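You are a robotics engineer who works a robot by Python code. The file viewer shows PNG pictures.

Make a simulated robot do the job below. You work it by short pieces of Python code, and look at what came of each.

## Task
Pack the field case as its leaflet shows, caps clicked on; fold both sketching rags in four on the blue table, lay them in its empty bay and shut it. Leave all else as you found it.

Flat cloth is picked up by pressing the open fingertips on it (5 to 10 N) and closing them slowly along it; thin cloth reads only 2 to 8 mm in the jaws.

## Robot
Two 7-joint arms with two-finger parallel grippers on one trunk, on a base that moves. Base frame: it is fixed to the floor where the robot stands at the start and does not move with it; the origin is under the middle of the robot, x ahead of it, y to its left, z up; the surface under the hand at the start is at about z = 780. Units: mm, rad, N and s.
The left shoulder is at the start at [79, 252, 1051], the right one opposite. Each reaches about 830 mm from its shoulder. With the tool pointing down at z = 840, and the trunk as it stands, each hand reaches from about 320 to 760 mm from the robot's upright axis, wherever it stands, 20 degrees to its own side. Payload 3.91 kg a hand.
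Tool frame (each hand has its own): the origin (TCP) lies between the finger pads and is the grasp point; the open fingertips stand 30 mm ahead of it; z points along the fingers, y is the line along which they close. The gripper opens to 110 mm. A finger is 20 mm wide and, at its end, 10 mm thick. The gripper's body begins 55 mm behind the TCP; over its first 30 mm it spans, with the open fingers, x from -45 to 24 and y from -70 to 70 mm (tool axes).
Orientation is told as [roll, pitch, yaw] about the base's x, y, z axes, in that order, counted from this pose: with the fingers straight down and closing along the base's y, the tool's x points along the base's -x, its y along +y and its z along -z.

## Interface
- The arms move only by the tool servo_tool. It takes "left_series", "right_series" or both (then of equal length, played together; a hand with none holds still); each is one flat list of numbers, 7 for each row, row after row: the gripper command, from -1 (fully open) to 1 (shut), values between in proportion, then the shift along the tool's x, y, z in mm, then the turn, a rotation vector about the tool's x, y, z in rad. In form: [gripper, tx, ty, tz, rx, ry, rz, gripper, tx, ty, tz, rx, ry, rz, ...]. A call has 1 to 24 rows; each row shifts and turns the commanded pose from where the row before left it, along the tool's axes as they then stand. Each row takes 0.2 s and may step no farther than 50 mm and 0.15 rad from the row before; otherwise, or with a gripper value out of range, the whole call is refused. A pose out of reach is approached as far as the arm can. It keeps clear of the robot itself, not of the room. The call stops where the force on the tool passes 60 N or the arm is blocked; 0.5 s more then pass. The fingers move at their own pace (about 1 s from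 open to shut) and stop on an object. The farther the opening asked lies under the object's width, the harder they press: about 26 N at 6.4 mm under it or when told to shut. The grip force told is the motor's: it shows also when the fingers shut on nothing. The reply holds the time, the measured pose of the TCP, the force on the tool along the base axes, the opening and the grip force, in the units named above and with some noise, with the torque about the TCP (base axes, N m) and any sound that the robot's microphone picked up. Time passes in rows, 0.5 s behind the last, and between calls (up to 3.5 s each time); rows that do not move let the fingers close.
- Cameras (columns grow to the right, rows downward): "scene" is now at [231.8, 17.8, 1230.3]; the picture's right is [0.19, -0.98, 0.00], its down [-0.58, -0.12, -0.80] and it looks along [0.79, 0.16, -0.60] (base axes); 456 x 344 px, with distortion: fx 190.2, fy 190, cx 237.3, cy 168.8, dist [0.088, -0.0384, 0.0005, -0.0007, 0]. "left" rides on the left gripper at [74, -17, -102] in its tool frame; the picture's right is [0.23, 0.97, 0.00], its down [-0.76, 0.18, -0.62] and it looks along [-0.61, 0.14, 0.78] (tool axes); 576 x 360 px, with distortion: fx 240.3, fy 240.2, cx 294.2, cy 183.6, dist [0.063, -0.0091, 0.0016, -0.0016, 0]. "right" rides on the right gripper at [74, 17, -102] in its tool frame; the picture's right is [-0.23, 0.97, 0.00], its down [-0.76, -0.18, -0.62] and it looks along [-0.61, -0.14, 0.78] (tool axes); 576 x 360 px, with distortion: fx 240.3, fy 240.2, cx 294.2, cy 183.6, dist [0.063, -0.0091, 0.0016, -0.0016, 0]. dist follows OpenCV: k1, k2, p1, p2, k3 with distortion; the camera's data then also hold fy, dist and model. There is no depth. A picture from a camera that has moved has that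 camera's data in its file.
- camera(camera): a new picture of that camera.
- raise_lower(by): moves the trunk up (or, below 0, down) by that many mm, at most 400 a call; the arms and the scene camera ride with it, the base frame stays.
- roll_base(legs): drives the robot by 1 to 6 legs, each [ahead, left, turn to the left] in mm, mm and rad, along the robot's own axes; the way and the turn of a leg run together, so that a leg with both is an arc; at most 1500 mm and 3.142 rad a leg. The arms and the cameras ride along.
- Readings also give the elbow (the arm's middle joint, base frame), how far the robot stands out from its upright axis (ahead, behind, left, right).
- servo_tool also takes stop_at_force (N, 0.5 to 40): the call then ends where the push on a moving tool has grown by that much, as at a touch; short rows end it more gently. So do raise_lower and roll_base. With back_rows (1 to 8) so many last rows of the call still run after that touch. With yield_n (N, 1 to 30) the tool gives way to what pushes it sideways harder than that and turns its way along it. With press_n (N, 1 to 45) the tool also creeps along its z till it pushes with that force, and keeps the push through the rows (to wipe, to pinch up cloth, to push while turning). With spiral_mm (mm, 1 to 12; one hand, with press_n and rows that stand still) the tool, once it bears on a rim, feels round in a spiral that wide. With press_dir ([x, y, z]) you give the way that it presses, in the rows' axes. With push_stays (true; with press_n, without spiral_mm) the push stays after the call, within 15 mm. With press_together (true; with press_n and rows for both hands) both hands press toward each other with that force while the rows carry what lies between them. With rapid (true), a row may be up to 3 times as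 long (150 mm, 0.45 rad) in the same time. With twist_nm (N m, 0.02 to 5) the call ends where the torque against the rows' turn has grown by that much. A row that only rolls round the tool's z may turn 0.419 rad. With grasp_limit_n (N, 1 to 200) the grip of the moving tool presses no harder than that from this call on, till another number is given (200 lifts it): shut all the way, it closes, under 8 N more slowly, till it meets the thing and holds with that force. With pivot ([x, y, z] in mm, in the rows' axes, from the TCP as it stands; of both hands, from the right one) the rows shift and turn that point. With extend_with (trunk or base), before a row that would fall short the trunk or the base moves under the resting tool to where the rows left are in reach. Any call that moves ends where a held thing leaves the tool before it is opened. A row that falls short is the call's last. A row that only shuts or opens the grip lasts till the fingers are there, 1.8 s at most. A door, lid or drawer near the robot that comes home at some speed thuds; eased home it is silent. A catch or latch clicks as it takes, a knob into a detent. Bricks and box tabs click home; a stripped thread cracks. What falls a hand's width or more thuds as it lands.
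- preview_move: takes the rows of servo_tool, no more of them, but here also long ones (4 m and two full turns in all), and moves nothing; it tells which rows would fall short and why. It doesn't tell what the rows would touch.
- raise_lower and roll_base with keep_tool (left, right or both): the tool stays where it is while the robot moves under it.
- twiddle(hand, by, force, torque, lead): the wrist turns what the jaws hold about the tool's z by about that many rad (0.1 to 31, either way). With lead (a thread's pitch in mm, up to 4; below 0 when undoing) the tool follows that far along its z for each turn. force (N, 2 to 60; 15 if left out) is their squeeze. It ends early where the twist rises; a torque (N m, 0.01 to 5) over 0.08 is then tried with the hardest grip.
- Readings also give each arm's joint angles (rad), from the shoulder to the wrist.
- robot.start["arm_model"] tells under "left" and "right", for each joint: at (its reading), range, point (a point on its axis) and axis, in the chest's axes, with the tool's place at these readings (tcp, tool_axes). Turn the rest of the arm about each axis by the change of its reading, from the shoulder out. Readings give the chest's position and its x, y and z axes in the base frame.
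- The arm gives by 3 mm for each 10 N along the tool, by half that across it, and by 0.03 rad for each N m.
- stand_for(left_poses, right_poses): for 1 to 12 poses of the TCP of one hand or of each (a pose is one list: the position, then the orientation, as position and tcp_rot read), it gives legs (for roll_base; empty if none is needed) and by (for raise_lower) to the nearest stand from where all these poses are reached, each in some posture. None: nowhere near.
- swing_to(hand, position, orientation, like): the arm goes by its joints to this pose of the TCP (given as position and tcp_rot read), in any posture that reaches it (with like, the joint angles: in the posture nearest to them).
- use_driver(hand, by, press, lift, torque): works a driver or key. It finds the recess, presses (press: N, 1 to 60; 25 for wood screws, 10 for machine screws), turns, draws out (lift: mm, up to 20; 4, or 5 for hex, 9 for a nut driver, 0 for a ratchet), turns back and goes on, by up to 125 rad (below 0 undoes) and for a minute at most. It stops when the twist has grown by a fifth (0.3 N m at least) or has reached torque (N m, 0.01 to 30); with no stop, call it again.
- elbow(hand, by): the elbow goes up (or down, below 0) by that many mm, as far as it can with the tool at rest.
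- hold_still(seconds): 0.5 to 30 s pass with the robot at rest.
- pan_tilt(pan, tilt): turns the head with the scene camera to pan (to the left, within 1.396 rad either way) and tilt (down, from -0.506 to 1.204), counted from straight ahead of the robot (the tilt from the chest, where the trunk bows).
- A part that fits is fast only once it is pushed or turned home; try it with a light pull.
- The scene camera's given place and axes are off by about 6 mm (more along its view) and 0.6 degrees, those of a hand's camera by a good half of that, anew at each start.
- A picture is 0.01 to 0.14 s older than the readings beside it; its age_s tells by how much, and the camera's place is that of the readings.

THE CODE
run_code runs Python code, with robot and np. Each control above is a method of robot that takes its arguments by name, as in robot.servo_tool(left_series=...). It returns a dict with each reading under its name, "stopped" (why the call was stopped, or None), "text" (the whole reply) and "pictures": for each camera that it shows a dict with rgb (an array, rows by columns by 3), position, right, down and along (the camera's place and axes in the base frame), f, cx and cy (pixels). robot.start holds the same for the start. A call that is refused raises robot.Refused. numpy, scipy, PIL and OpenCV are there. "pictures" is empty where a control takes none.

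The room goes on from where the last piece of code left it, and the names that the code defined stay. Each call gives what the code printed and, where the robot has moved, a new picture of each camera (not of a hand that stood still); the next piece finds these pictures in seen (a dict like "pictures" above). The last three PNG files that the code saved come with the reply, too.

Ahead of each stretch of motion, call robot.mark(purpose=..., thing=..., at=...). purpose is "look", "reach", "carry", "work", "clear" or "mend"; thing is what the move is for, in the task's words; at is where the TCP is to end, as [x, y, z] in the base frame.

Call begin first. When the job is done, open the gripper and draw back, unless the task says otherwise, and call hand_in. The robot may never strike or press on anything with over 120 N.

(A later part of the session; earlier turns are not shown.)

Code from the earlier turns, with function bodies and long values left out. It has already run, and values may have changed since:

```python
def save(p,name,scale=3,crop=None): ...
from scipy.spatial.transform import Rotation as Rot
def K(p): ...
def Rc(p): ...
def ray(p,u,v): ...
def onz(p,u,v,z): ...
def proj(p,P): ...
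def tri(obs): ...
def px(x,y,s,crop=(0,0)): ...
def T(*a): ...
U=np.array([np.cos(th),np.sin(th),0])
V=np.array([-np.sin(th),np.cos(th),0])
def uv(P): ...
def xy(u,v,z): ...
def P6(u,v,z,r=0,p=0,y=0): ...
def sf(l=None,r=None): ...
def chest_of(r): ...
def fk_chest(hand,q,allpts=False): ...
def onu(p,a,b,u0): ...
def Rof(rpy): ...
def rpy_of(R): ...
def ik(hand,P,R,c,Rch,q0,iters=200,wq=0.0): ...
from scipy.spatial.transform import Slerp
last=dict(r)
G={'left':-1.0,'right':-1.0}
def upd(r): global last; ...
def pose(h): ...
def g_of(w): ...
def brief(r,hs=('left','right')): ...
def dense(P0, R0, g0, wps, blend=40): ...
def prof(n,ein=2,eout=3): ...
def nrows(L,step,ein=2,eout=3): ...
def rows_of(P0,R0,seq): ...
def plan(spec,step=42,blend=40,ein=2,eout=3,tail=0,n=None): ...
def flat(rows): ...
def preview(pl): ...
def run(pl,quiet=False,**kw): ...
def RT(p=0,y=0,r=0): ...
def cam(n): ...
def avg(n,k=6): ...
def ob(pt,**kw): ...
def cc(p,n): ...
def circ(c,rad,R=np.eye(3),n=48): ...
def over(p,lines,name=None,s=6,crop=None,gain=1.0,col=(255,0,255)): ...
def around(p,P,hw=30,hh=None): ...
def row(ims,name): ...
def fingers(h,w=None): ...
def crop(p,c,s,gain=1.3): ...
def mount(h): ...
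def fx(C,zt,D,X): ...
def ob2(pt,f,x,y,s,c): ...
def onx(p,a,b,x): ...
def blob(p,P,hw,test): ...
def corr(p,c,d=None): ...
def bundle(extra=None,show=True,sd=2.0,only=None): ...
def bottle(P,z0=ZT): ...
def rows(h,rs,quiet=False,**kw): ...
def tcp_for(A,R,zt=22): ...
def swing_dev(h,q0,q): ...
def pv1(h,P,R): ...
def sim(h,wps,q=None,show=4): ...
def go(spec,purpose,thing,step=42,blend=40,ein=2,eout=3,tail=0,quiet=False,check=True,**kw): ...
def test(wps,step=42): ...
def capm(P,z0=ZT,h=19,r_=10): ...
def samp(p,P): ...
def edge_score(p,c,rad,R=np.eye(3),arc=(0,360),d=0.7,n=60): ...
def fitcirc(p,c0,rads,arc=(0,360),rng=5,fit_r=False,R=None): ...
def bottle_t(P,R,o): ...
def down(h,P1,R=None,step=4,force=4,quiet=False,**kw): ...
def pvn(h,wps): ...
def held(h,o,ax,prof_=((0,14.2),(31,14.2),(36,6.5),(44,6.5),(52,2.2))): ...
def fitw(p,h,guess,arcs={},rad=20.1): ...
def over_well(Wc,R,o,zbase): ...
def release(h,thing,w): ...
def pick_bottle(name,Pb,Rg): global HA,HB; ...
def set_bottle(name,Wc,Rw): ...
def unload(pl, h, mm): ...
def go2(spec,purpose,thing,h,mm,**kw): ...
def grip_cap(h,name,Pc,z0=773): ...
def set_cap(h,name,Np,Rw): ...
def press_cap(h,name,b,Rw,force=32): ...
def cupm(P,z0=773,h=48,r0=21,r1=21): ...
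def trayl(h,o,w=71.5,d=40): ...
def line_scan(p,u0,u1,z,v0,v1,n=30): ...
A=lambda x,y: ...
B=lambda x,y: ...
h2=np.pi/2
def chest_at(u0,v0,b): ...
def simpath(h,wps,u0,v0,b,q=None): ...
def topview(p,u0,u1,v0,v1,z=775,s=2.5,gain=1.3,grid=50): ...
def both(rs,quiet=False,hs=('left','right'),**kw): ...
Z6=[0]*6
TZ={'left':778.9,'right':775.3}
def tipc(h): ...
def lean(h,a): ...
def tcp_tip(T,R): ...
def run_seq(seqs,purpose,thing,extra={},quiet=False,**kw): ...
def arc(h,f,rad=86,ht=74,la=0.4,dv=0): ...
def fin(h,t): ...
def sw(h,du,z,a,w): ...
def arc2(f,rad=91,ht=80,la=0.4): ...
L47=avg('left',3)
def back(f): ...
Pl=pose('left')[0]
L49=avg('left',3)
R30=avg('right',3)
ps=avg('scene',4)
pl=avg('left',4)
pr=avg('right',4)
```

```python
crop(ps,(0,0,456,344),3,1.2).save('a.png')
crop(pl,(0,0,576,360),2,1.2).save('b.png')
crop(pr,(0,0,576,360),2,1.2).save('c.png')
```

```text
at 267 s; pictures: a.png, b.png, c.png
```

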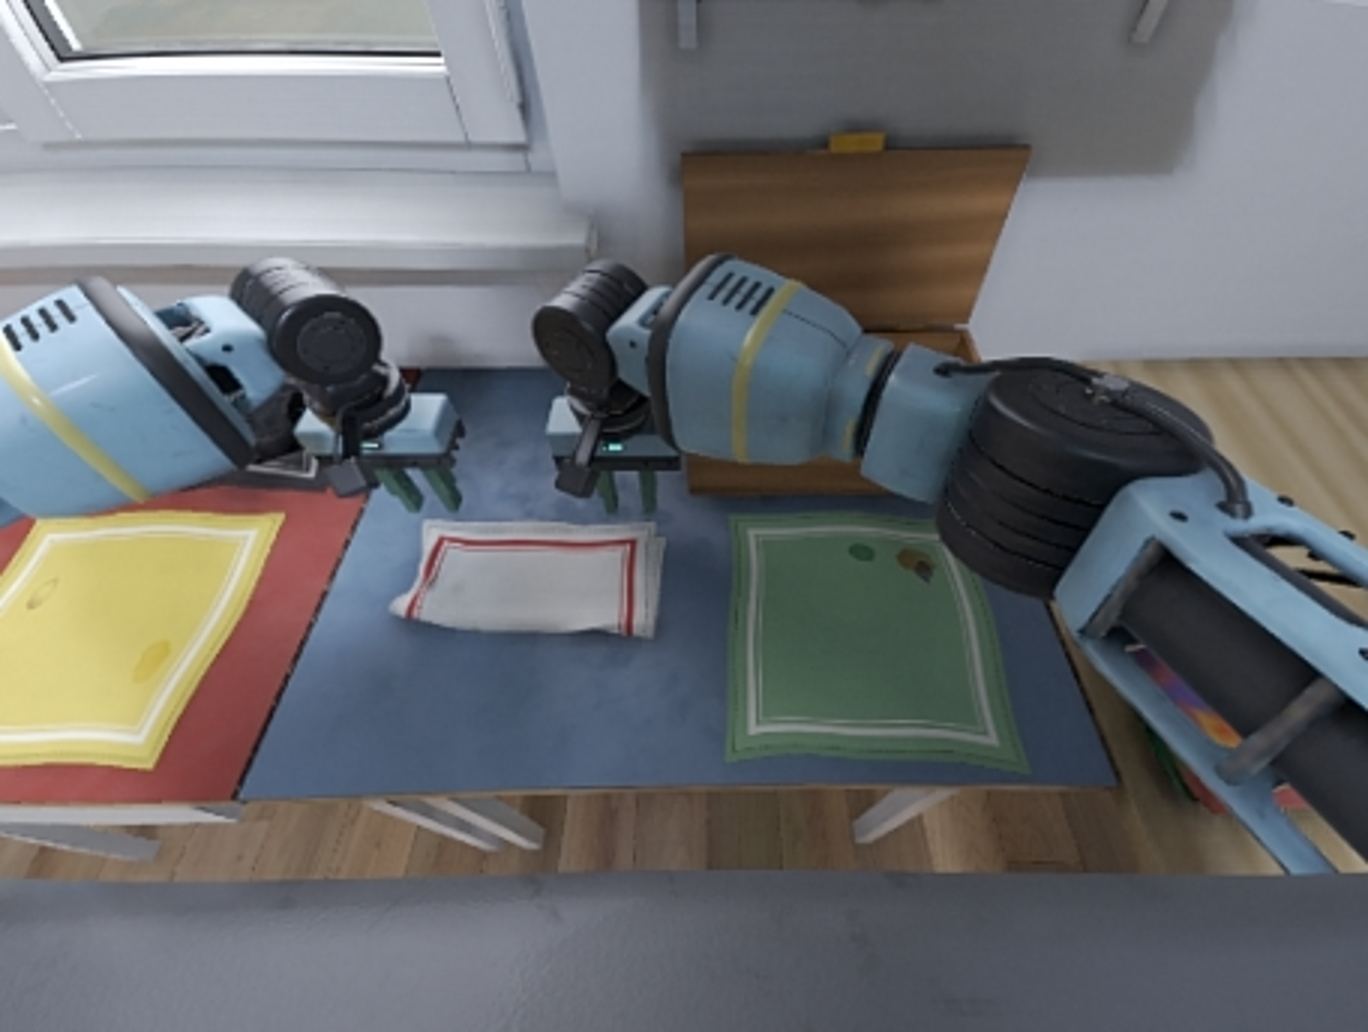

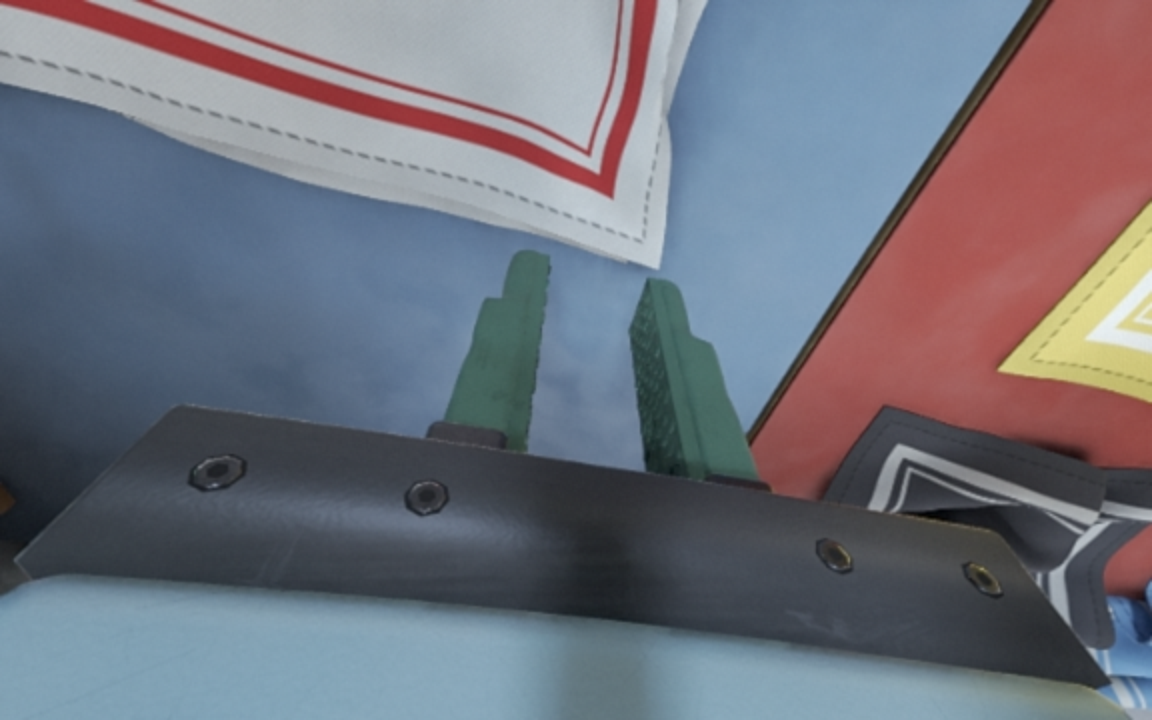

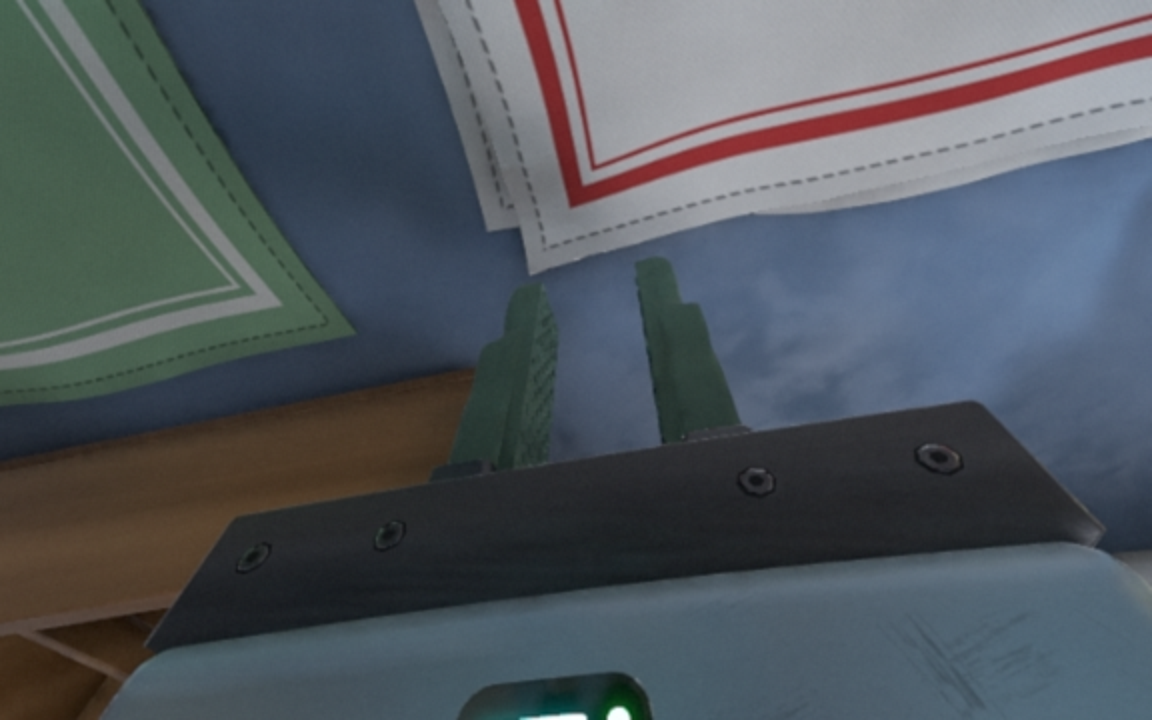

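```python
ps=avg('scene',10)
topview(cc(ps,'scene'),440,680,-140,230,z=777,s=4,gain=1.0).save('a.png')
topview(cc(pl,'left'),500,680,0,230,z=778,s=5,gain=1.0).save('b.png')
topview(cc(pr,'right'),500,680,-160,100,z=776,s=5,gain=1.2).save('c.png')
```

```text
at 267 s; pictures: a.png, b.png, c.png
```

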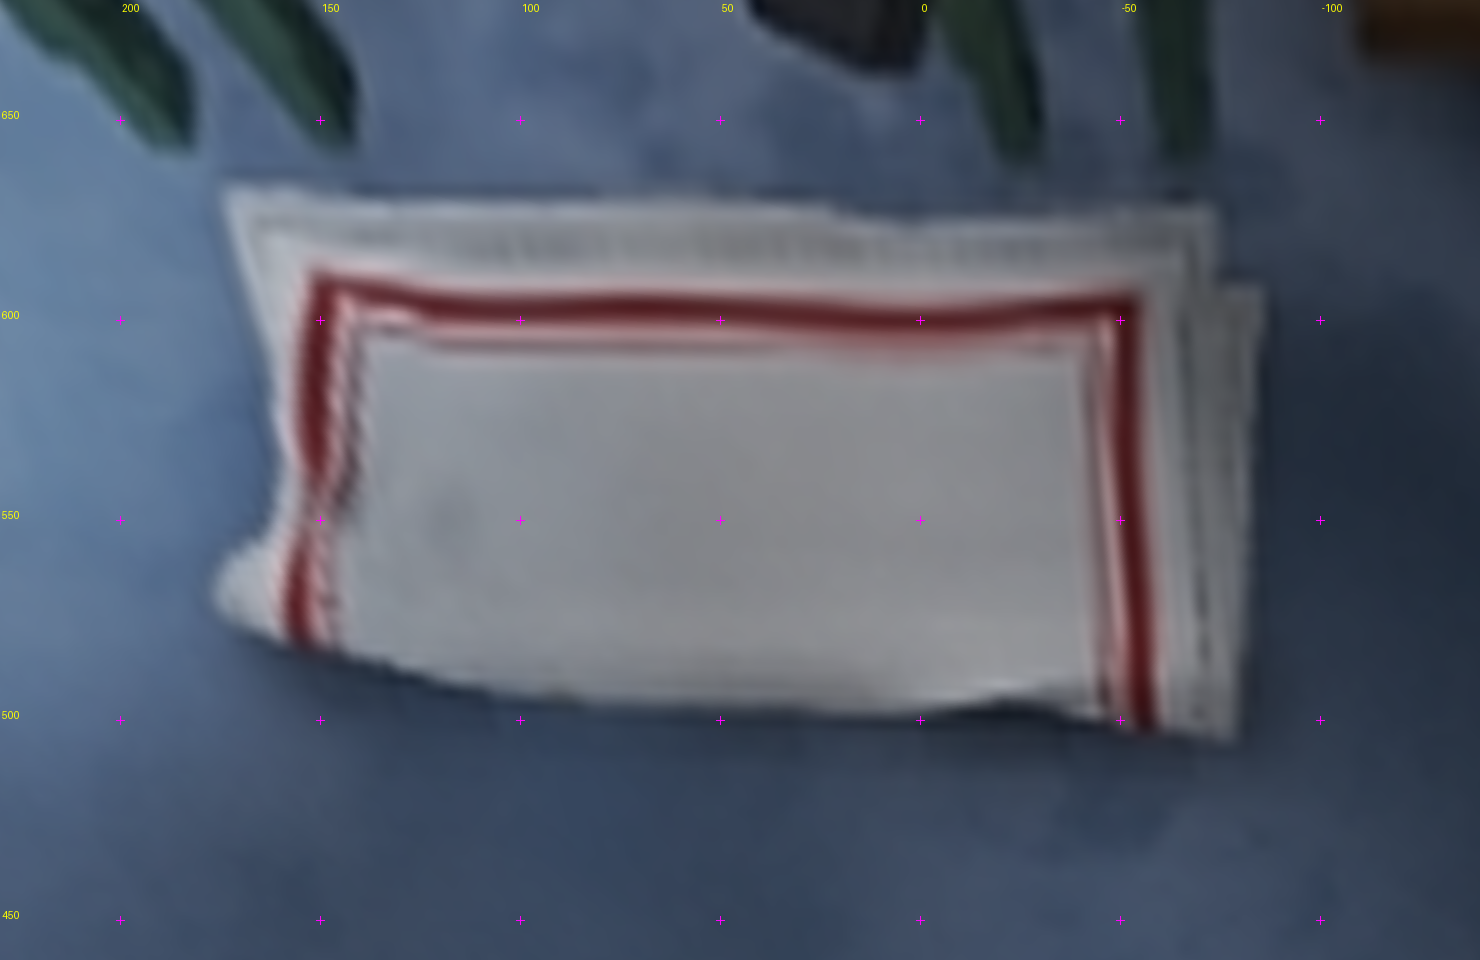

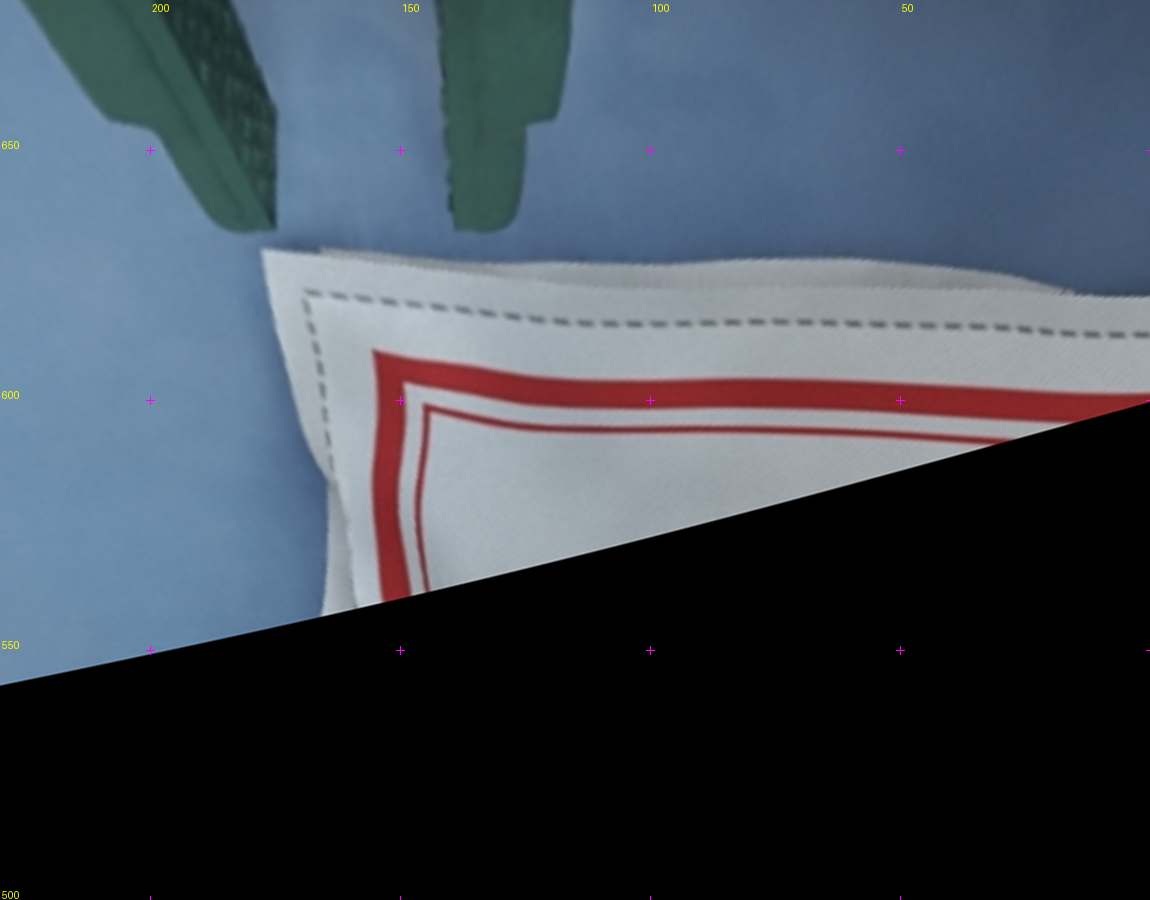

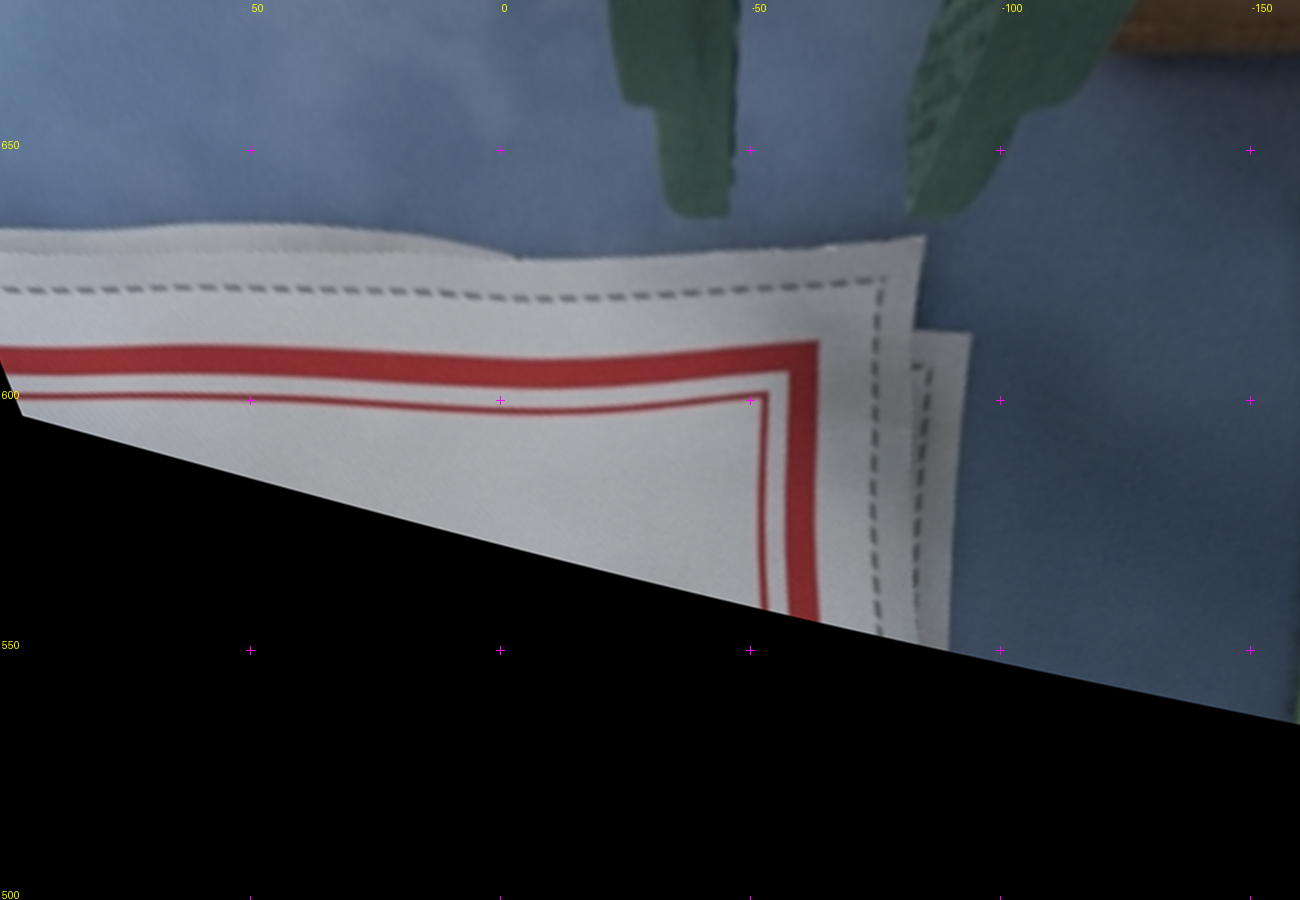

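```python
print([ (j['range']) for j in robot.start['arm_model']['left']['joints']] if 'joints' in robot.start['arm_model']['left'] else robot.start['arm_model']['left'].keys())
print(last['left_joint angles'],last['right_joint angles'])
def pv2(wl,wr):
    d={}
    for h,w in (('left',wl),('right',wr)):
        d[h+'_series']=flat(rows_of(*pose(h),[(np.array(P,float),R,G[h]) for P,R in w]))
    return robot.preview_move(**d)['text']
def TP(u,v,z,R): return (tcp_tip(xy(u,v,z),R),R)
# A: both yaw 0, left far, right near with tilt
for pn,pf,sp in ((-0.45,0.1,100),(-0.6,0.1,100),(-0.6,0.25,100),(-0.35,0.2,100)):
    Rl=RT(pf);Rr=RT(pn)
    print('A',pn,pf,sp,pv2([TP(620,154,810,Rl),TP(620,46,790,Rl)],[TP(620-sp,-59,810,Rr),TP(620-sp,36,790,Rr)])[:400])
# side by side
for t,sp in ((0,110),(0.1,100),(0.2,100),(0.3,100),(0.2,90)):
    Rl=RT(0,-h2)@Rot.from_rotvec([0,-t,0]).as_matrix();Rr=RT(0,h2)@Rot.from_rotvec([0,-t,0]).as_matrix()
    print('S',t,sp,uv(Rl[:,2]),pv2([TP(560,100,810,Rl),TP(560,-100+sp/2,790,Rl)],[TP(560,-200,810,Rr),TP(560,-100-sp/2,790,Rr)])[:400])
```

```text
dict_keys(['at', 'range', 'point', 'axis', 'slides', 'tcp', 'tool_axes'])
[1.655, 0.812, -1.353, 1.567, 1.321, -1.511, 0.738] [1.772, -0.122, -1.511, 0.96, 1.312, -1.503, 1.086]
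A -0.45 0.1 100 every row is in reach
A -0.6 0.1 100 every row is in reach
A -0.6 0.25 100 every row is in reach
A -0.35 0.2 100 every row is in reach
S 0 110 [ 0.  0. -1.] every row is in reach
S 0.1 100 [-0.  -0.1 -1. ] every row is in reach
S 0.2 100 [-0.  -0.2 -1. ] every row is in reach
S 0.3 100 [ 0.  -0.3 -1. ] every row is in reach
S 0.2 90 [-0.  -0.2 -1. ] every row is in reach
at 267 s; pictures: scene
```

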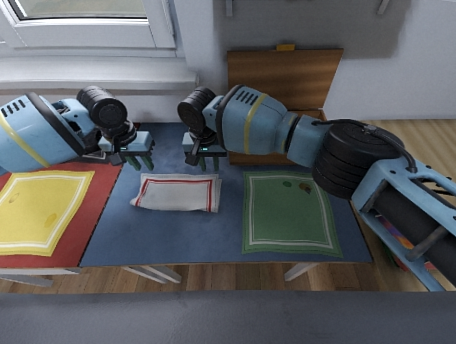

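```python
am=robot.start['arm_model'];print(am['left']['range'],am['right']['range'])
for t,sp in ((0,100),(0,90),(0,80),(0,60),(0,20),(0.15,80),(0.15,70),(0.15,60)):
    Rl=RT(0,-h2)@Rot.from_rotvec([0,-t,0]).as_matrix();Rr=RT(0,h2)@Rot.from_rotvec([0,-t,0]).as_matrix()
    print('S',t,sp,pv2([TP(560,100,810,Rl),TP(560,-100+sp/2,790,Rl)],[TP(560,-200,810,Rr),TP(560,-100-sp/2,790,Rr)])[:300])
for pn,pf,sp in ((0,0,140),(0,0,120),(0,0,100),(-0.2,0,100),(-0.3,0,100),(-0.4,0,100),(0,0,40)):
    Rl=RT(pf);Rr=RT(pn)
    print('A',pn,pf,sp,pv2([TP(620,154,810,Rl),TP(620,46,790,Rl)],[TP(620-sp,-59,810,Rr),TP(620-sp,36,790,Rr)])[:300])
```

```text
[[-1.15192, 2.96706], [-0.40143, 2.56563], [-2.56563, 2.56563], [0.03491, 2.51327], [-2.86234, 2.86234], [-2.00713, 2.00713], [-3.00197, 3.00197]] [[-1.15192, 2.96706], [-0.40143, 2.56563], [-2.56563, 2.56563], [0.03491, 2.51327], [-2.86234, 2.86234], [-2.00713, 2.00713], [-3.00197, 3.00197]]
S 0 100 every row is in reach
S 0 90 every row is in reach
S 0 80 left hand would fall short: row 2 (row 2: the arm would meet the other arm; short by 8.0 mm and 0.0 rad; the last pose is in reach with the trunk moved by 100.0 mm; with extend_with the robot looks for a place from which the rows are in reach)
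S 0 60 left hand would fall short: row 2 (row 2: the arm would meet the other arm; short by 12.0 mm and 0.0 rad; the last pose is in reach with the trunk moved by 100.0 mm; with extend_with the robot looks for a place from which the rows are in reach)
S 0 20 left hand would fall short: row 2 (row 2: the arm would meet the other arm; short by 45.0 mm and 0.0 rad; the last pose is in reach with the trunk moved by 50.0 mm; with extend_with the robot looks for a place from which the rows are in reach)
right hand would fall short: row 2 (row 2: the arm would
S 0.15 80 every row is in reach
S 0.15 70 every row is in reach
S 0.15 60 every row is in reach
A 0 0 140 every row is in reach
A 0 0 120 every row is in reach
A 0 0 100 every row is in reach
A -0.2 0 100 every row is in reach
A -0.3 0 100 every row is in reach
A -0.4 0 100 every row is in reach
A 0 0 40 left hand would fall short: row 2 (row 2: the arm would meet the other arm; short by 26.0 mm and 0.0 rad; another posture of the arm reaches the last pose; with extend_with the robot looks for a place from which the rows are in reach)
right hand would fall short: row 2 (row 2: the arm would meet the
at 267 s; pictures: scene
```

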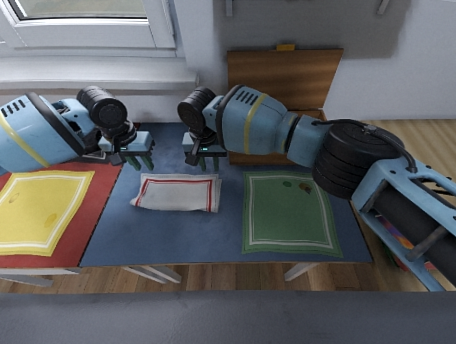

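```python
from scipy.spatial import cKDTree
def boxpts(x0,x1,y0,y1,z0,z1,s=6):
    g=np.stack(np.meshgrid(*[np.linspace(a,b,max(2,int((b-a)/s)+1)) for a,b in((x0,x1),(y0,y1),(z0,z1))],indexing='ij'),-1)
    m=np.zeros(g.shape[:3],bool);m[[0,-1]]=1;m[:,[0,-1]]=1;m[:,:,[0,-1]]=1
    return g[m]
def handpts(h,w=36):
    s=-1 if h=='left' else 1
    a=np.linspace(0,2*np.pi,40);cyl=np.array([[ (45 if z>-160 else 58)*np.cos(t),(45 if z>-160 else 58)*np.sin(t),z] for z in range(-235,-84,8) for t in a])
    L=[boxpts(-45,24,-57,57,-95,-55),cyl,boxpts(58,94,s*17-24,s*17+24,-124,-90),boxpts(20,70,s*17-12,s*17+12,-140,-110)]
    for k in(1,-1):
        y=sorted([k*w/2,k*(w/2+10)]);L.append(boxpts(-10,10,y[0],y[1],3,30,4))
        y=sorted([k*w/2,k*(w/2+15)]);L.append(boxpts(-10,10,y[0],y[1],-55,3,5))
    return np.vstack(L)
OFF={'left':np.array([2.5,-4,-3.5]),'right':np.array([-3.5,7,0])}   # told -> true, table frame
def wpts(h,P,R,g):
    W=handpts(h,max(4,(1-g)*55))@R.T+np.array(P);return np.c_[W@U,W@V,W[:,2]]+OFF[h]
def dbox(W,b):
    lo=np.array(b[0::2]);hi=np.array(b[1::2]);return np.linalg.norm(np.maximum(0,np.maximum(lo-W,W-hi)),axis=1).min()
BOX={'front':(672,680,-443,-110,770,859),'rightw':(672,850,-443,-435,770,859),'back':(843,850,-443,-110,770,859),'leftpart':(672,850,-260,-110,770,859),'shelf':(675,900,-500,-80,1197,1230)}
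def clear(seqs,lid=True):
    n=len(next(iter(seqs.values())));out={}
    for i in range(n):
        W={h:wpts(h,*seqs[h][i]) for h in seqs}
        for h in seqs:
            for k,b in BOX.items(): d=dbox(W[h],b);out[k]=min(out.get(k,(1e9,)),(round(d,1),i,h))
            if lid:
                m=(W[h][:,1]>-448)&(W[h][:,1]<-105)&(W[h][:,2]>859)&(W[h][:,2]<1052)
                if m.any(): d=(850+(W[h][m,2]-862)*.16-W[h][m,0]).min();out['lid']=min(out.get('lid',(1e9,)),(round(d,1),i,h))
        if len(seqs)==2: d=cKDTree(W['left']).query(W['right'])[0].min();out['hands']=min(out.get('hands',(1e9,)),(round(d,1),i))
    return {k:v for k,v in out.items() if v[0]<60}
from scipy.interpolate import PchipInterpolator
def keyseq(h,keys,n,ein=2,eout=3,start=None):
    # keys: (s,(u,v,z of tip centre),R,opening); s in 0..1, start is the present pose
    P0,R0=pose(h) if start is None else start[:2];g0=G[h] if start is None else start[2]
    ss=[0]+[k[0] for k in keys];T=[P0+R0[:,2]*30]+[xy(*k[1]) for k in keys];Rs=[R0];gs=[g0]
    for k in keys: Rs.append(Rs[-1] if k[2] is None else k[2]);gs.append(gs[-1] if k[3] is None else g_of(k[3]))
    Tt=np.array([[t@U,t@V,t[2]] for t in T]);f=PchipInterpolator(ss,Tt) if len(ss)>2 else (lambda s:Tt[0]+(Tt[1]-Tt[0])*s)
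    sl=Slerp(ss,Rot.from_matrix(np.array(Rs)));out=[]
    for s in np.clip(prof(n,ein,eout),0,1):
        R=sl(s).as_matrix();out.append((tcp_tip(xy(*f(s)),R),R,float(np.interp(s,ss,gs))))
    return out
def steps(seqs):
    o={}
    for h,s in seqs.items():
        r=np.array(rows_of(*pose(h),s));o[h]=(round(np.linalg.norm(r[:,1:4],axis=1).max(),1),round(np.linalg.norm(r[:,4:],axis=1).max(),3))
    return o
RF=RT(0.2);RN=RT(-0.28)
sq={'left':keyseq('left',[(0.45,(616,128,808),RF,36),(0.85,(613,50,797),None,None),(1,(613,47.5,787),None,None)],10),
    'right':keyseq('right',[(0.45,(528,-35,808),RN,36),(0.85,(520,34,795),None,None),(1,(520,36,785),None,None)],10)}
print(clear(sq),steps(sq),TZ)
```

```text
{'front': (np.float64(38.7), 0, 'right'), 'leftpart': (np.float64(38.7), 0, 'right'), 'hands': (np.float64(20.6), 5)} {'left': (np.float64(33.6), np.float64(0.058)), 'right': (np.float64(38.3), np.float64(0.085))} {'left': 778.9, 'right': 775.3}
at 267 s; pictures: none, as the robot has not moved
```

```python
r=run_seq(sq,'reach','white sketching rag')
pl=avg('left',3);pr=avg('right',3);ps=avg('scene',4)
row([topview(cc(pl,'left'),480,680,-110,200,z=779,s=2.5,gain=1.0),topview(cc(pr,'right'),440,640,-120,190,z=777,s=2.5,gain=1.2)],'a.png')
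crop(ps,(80,60,320,260),5,1.2).save('b.png')
```

```text
t=269.9 stopped=None
 left uvz=[619.7  47.9 815.8] rot=[0.002, 0.194, 0.005] F=[0.1, 0.2, 0.7] w=34.4 gf=0.0 q=[1.67, 0.52, -1.41, 1.38, 1.41, -1.61, 0.85]
 right uvz=[511.9  36.8 814.5] rot=[0.002, -0.283, 0.003] F=[-0.3, 0.2, 0.1] w=35.3 gf=0.1 q=[1.71, -0.26, -1.69, 1.31, 0.99, -1.48, 1.64]
 left joints allow a turn about the tool's z of: [3.84, -2.094] | right joints allow a turn about the tool's z of: [1.571, -1.396]
at 270 s; pictures: scene, right, left, a.png, b.png
```

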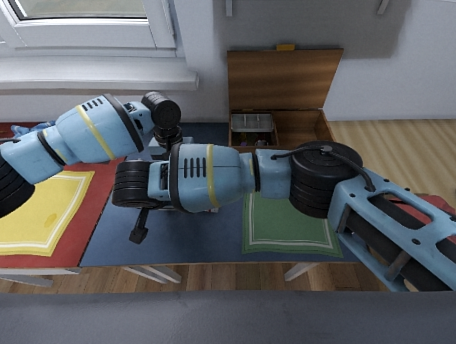

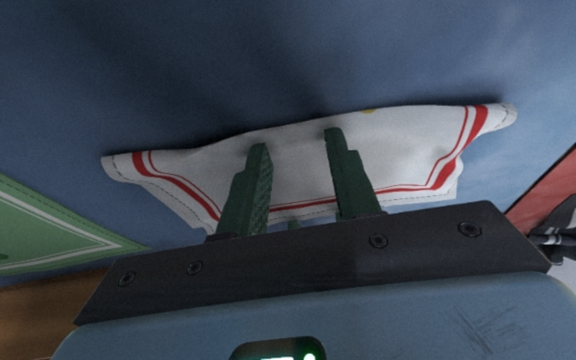

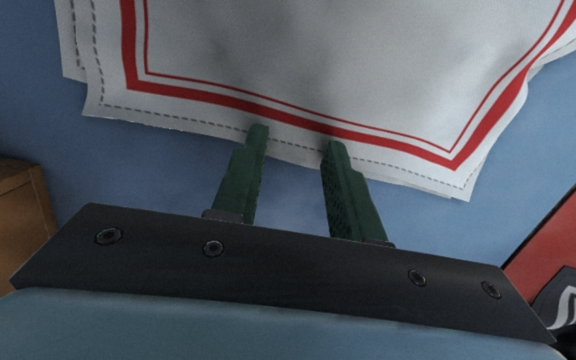

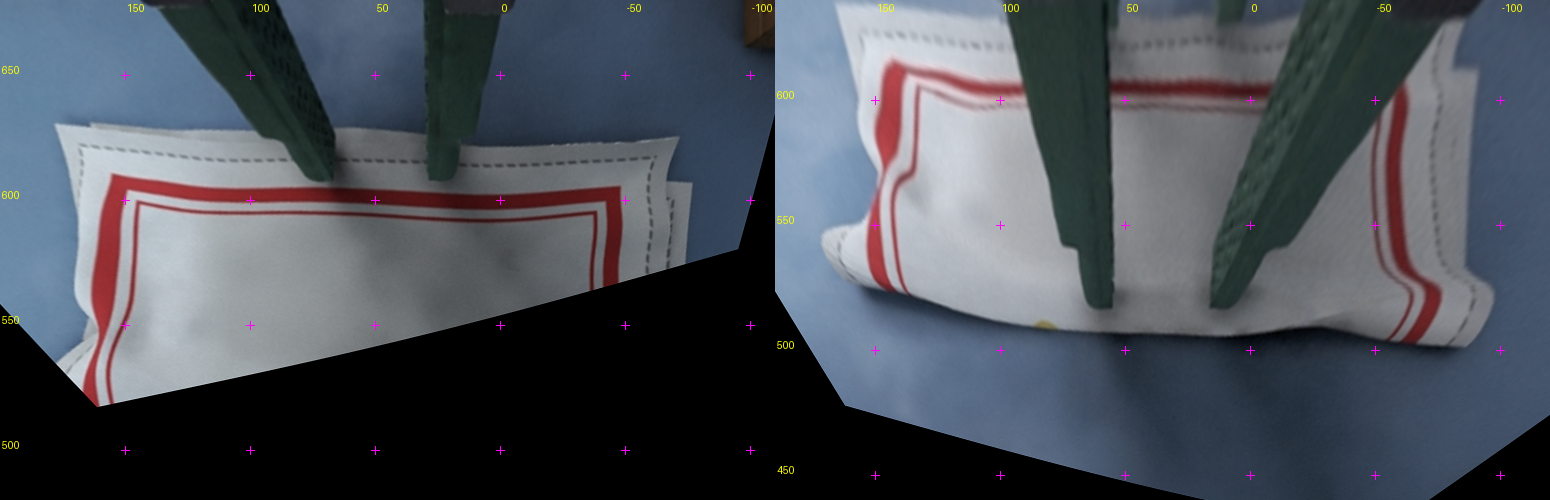

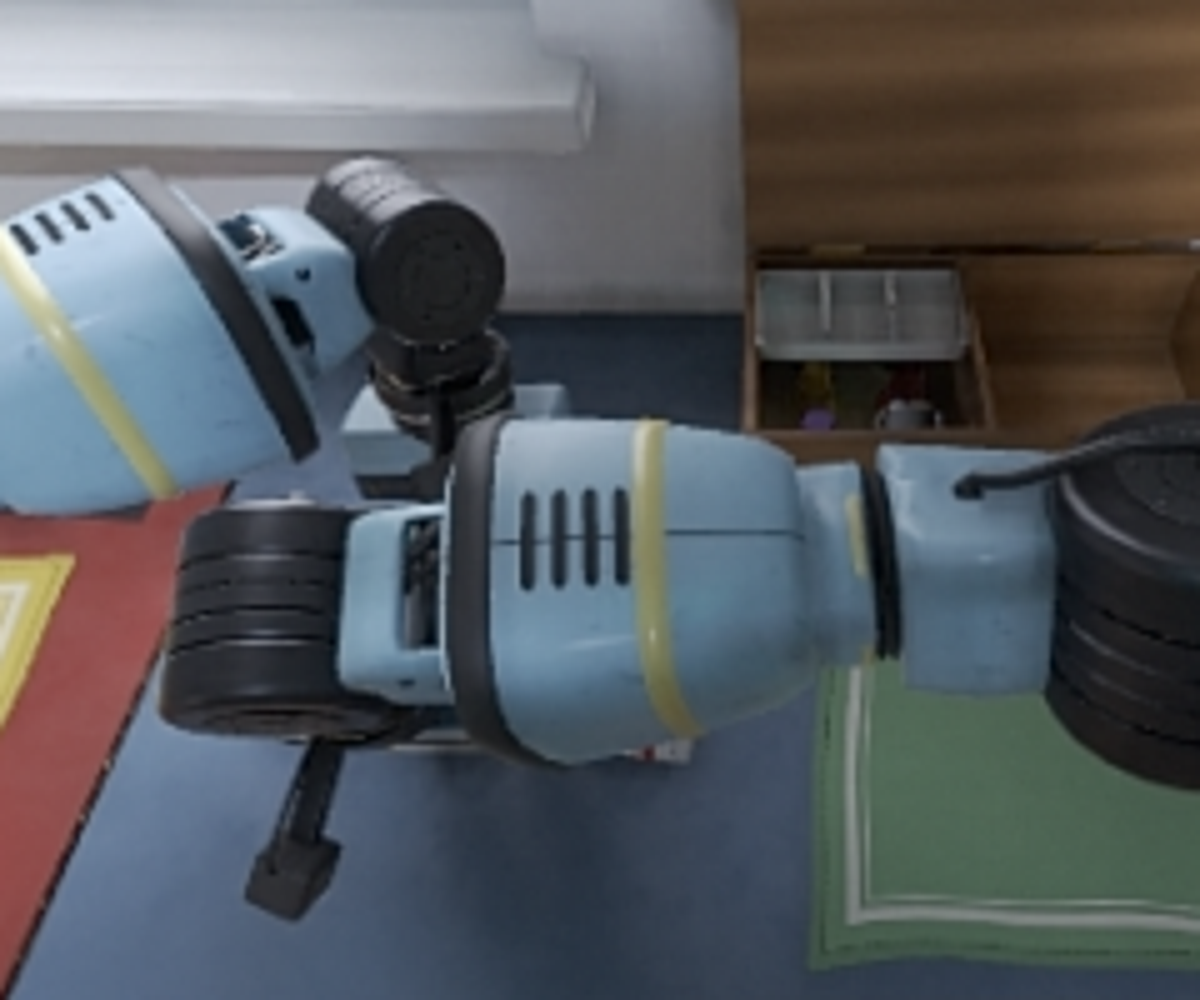

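```python
robot.mark(purpose='work',thing='white sketching rag',at=[float(a) for a in pose('left')[0]-[0,0,7]])
r=both([[G['left']]+Z6]*4,press_n=7)
print(uv(tipc('left')),uv(tipc('right')))
r=both([[g_of(w)]+Z6 for w in(31,26,21,16,11,6)]+[[1]+Z6]*2,press_n=7)
print(uv(tipc('left')),uv(tipc('right')))
pl=avg('left',3);pr=avg('right',3)
crop(pl,(40,0,540,250),3,1.0).save('a.png');crop(pr,(60,40,560,290),3,1.2).save('b.png')
```

```text
t=271.1 stopped=None
 left uvz=[617.5  47.2 808.9] rot=[0.002, 0.19, 0.005] F=[1.3, 0.9, 6.2] w=34.4 gf=0.1 q=[1.66, 0.52, -1.42, 1.38, 1.4, -1.6, 0.85]
 right uvz=[514.1  36.5 806.9] rot=[0.0, -0.286, 0.003] F=[0.3, -0.4, 6.9] w=35.3 gf=0.3 q=[1.7, -0.27, -1.7, 1.29, 0.98, -1.47, 1.63]
 left joints allow a turn about the tool's z of: [3.84, -2.094] | right joints allow a turn about the tool's z of: [1.571, -1.396]
[611.8  47.2 779.4] [522.6  36.5 778.1]
t=277.8 stopped=None
 left uvz=[616.8  46.8 809.1] rot=[0.003, 0.194, 0.007] F=[-1.8, 0.2, 6.5] w=1.7 gf=25.7 q=[1.66, 0.52, -1.41, 1.38, 1.4, -1.61, 0.85]
 right uvz=[514.8  36.8 806.9] rot=[0.004, -0.29, -0.004] F=[0.0, -1.2, 9.4] w=6.9 gf=7.9 q=[1.69, -0.27, -1.69, 1.29, 0.97, -1.47, 1.63]
 left joints allow a turn about the tool's z of: [3.84, -2.094] | right joints allow a turn about the tool's z of: [1.571, -1.396]
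[611.   46.9 779.7] [523.4  36.9 778.2]
at 278 s; pictures: scene, right, left, a.png, b.png
```

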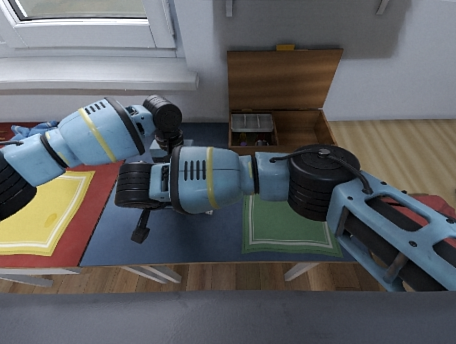

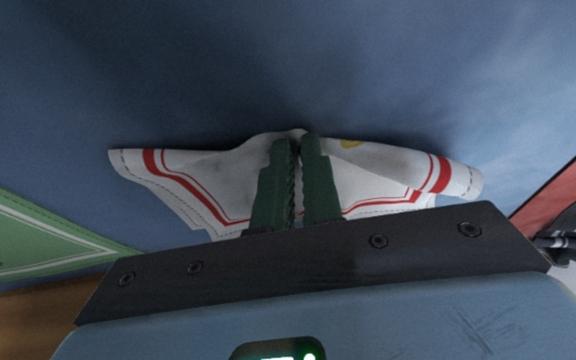

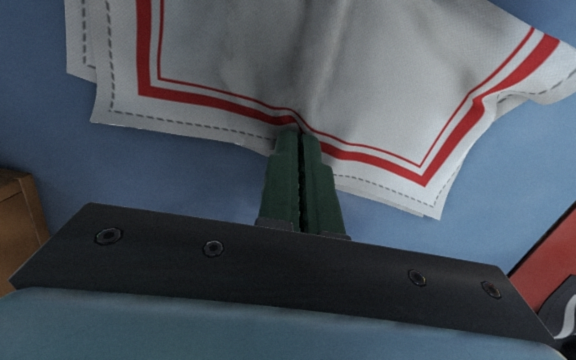

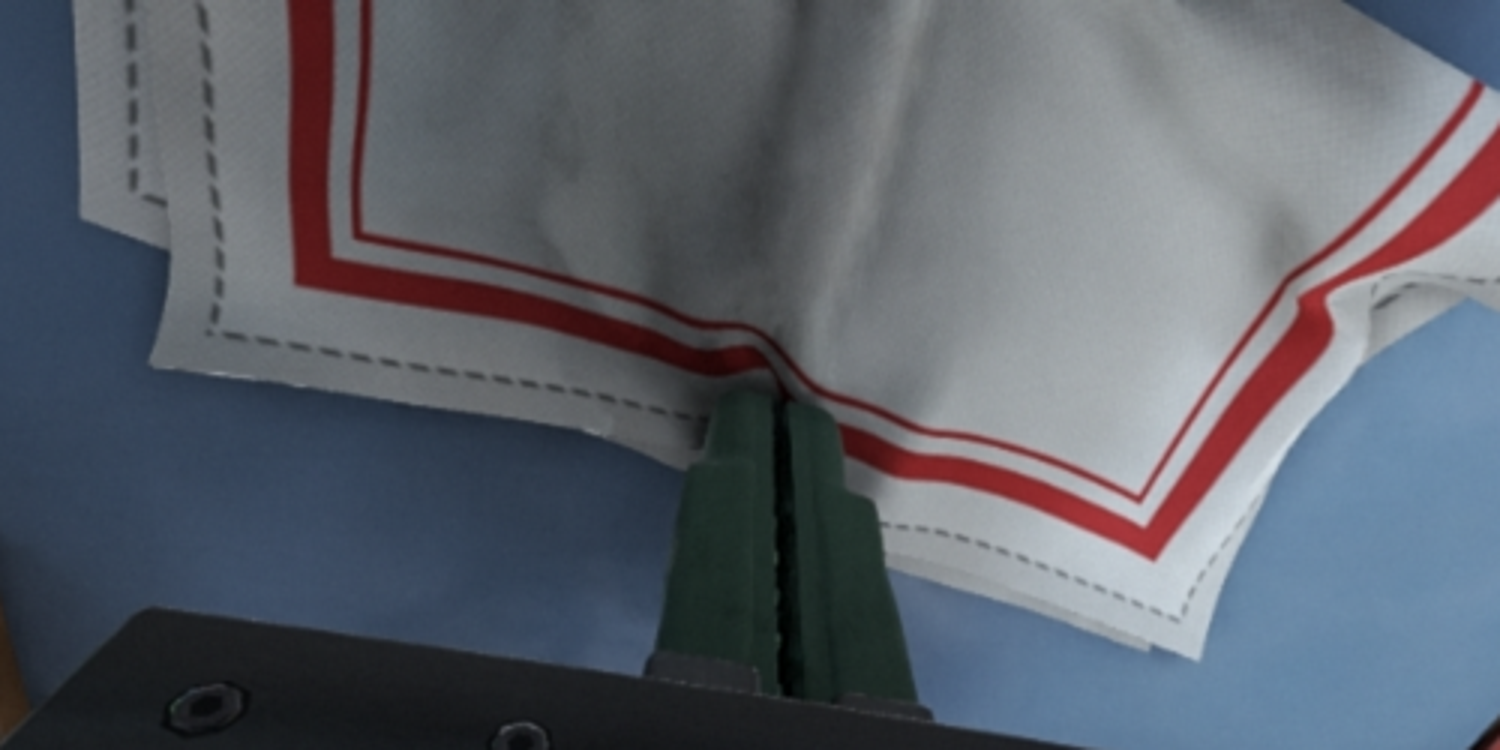

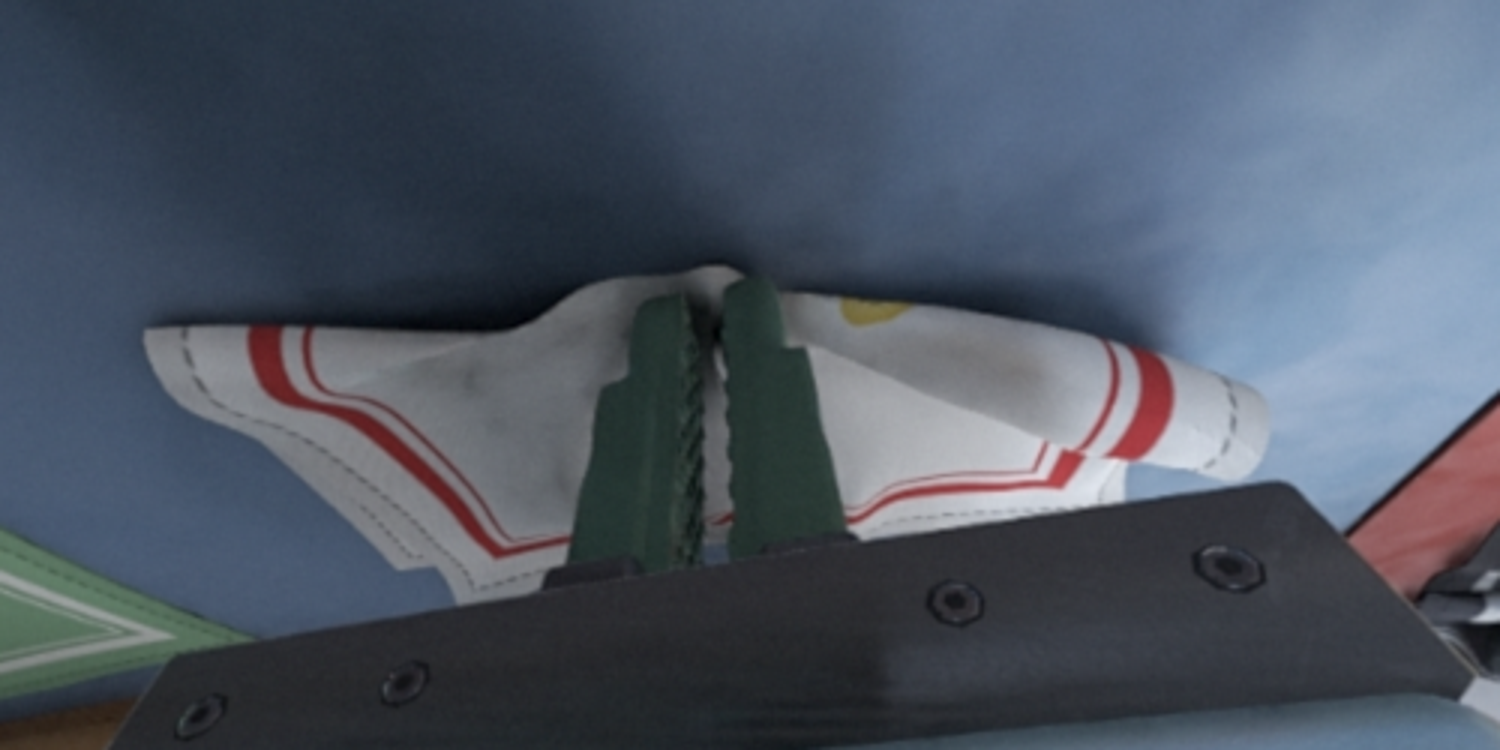

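```python
for i in range(3):
    r=upd(robot.camera(camera='left'));print(r['time'],r['left_width'],r['left_grasp_force'],r['right_width'],r['right_grasp_force'],r['left_wrist_force'],r['right_wrist_force'])
pl=avg('left',6);pr=avg('right',6)
crop(pl,(240,90,370,200),10,1.4).save('a.png');crop(pr,(230,100,360,210),10,1.5).save('b.png')
topview(cc(pl,'left'),500,660,-110,200,z=779,s=4,gain=1.0).save('c.png')
```

```text
Traceback (most recent call last):
  File "code113", line 2, in <module>
    r=upd(robot.camera(camera='left'));print(r['time'],r['left_width'],r['left_grasp_force'],r['right_width'],r['right_grasp_force'],r['left_wrist_force'],r['right_wrist_force'])
                                             ~^^^^^^^^
KeyError: 'time'
at 278 s; pictures: none, as the robot has not moved
```

```python
pl=avg('left',6);pr=avg('right',6)
crop(pl,(240,90,370,200),10,1.4).save('a.png');crop(pr,(230,100,360,210),10,1.5).save('b.png')
topview(cc(pl,'left'),500,660,-110,200,z=779,s=4,gain=1.0).save('c.png')
```

```text
at 278 s; pictures: a.png, b.png, c.png
```

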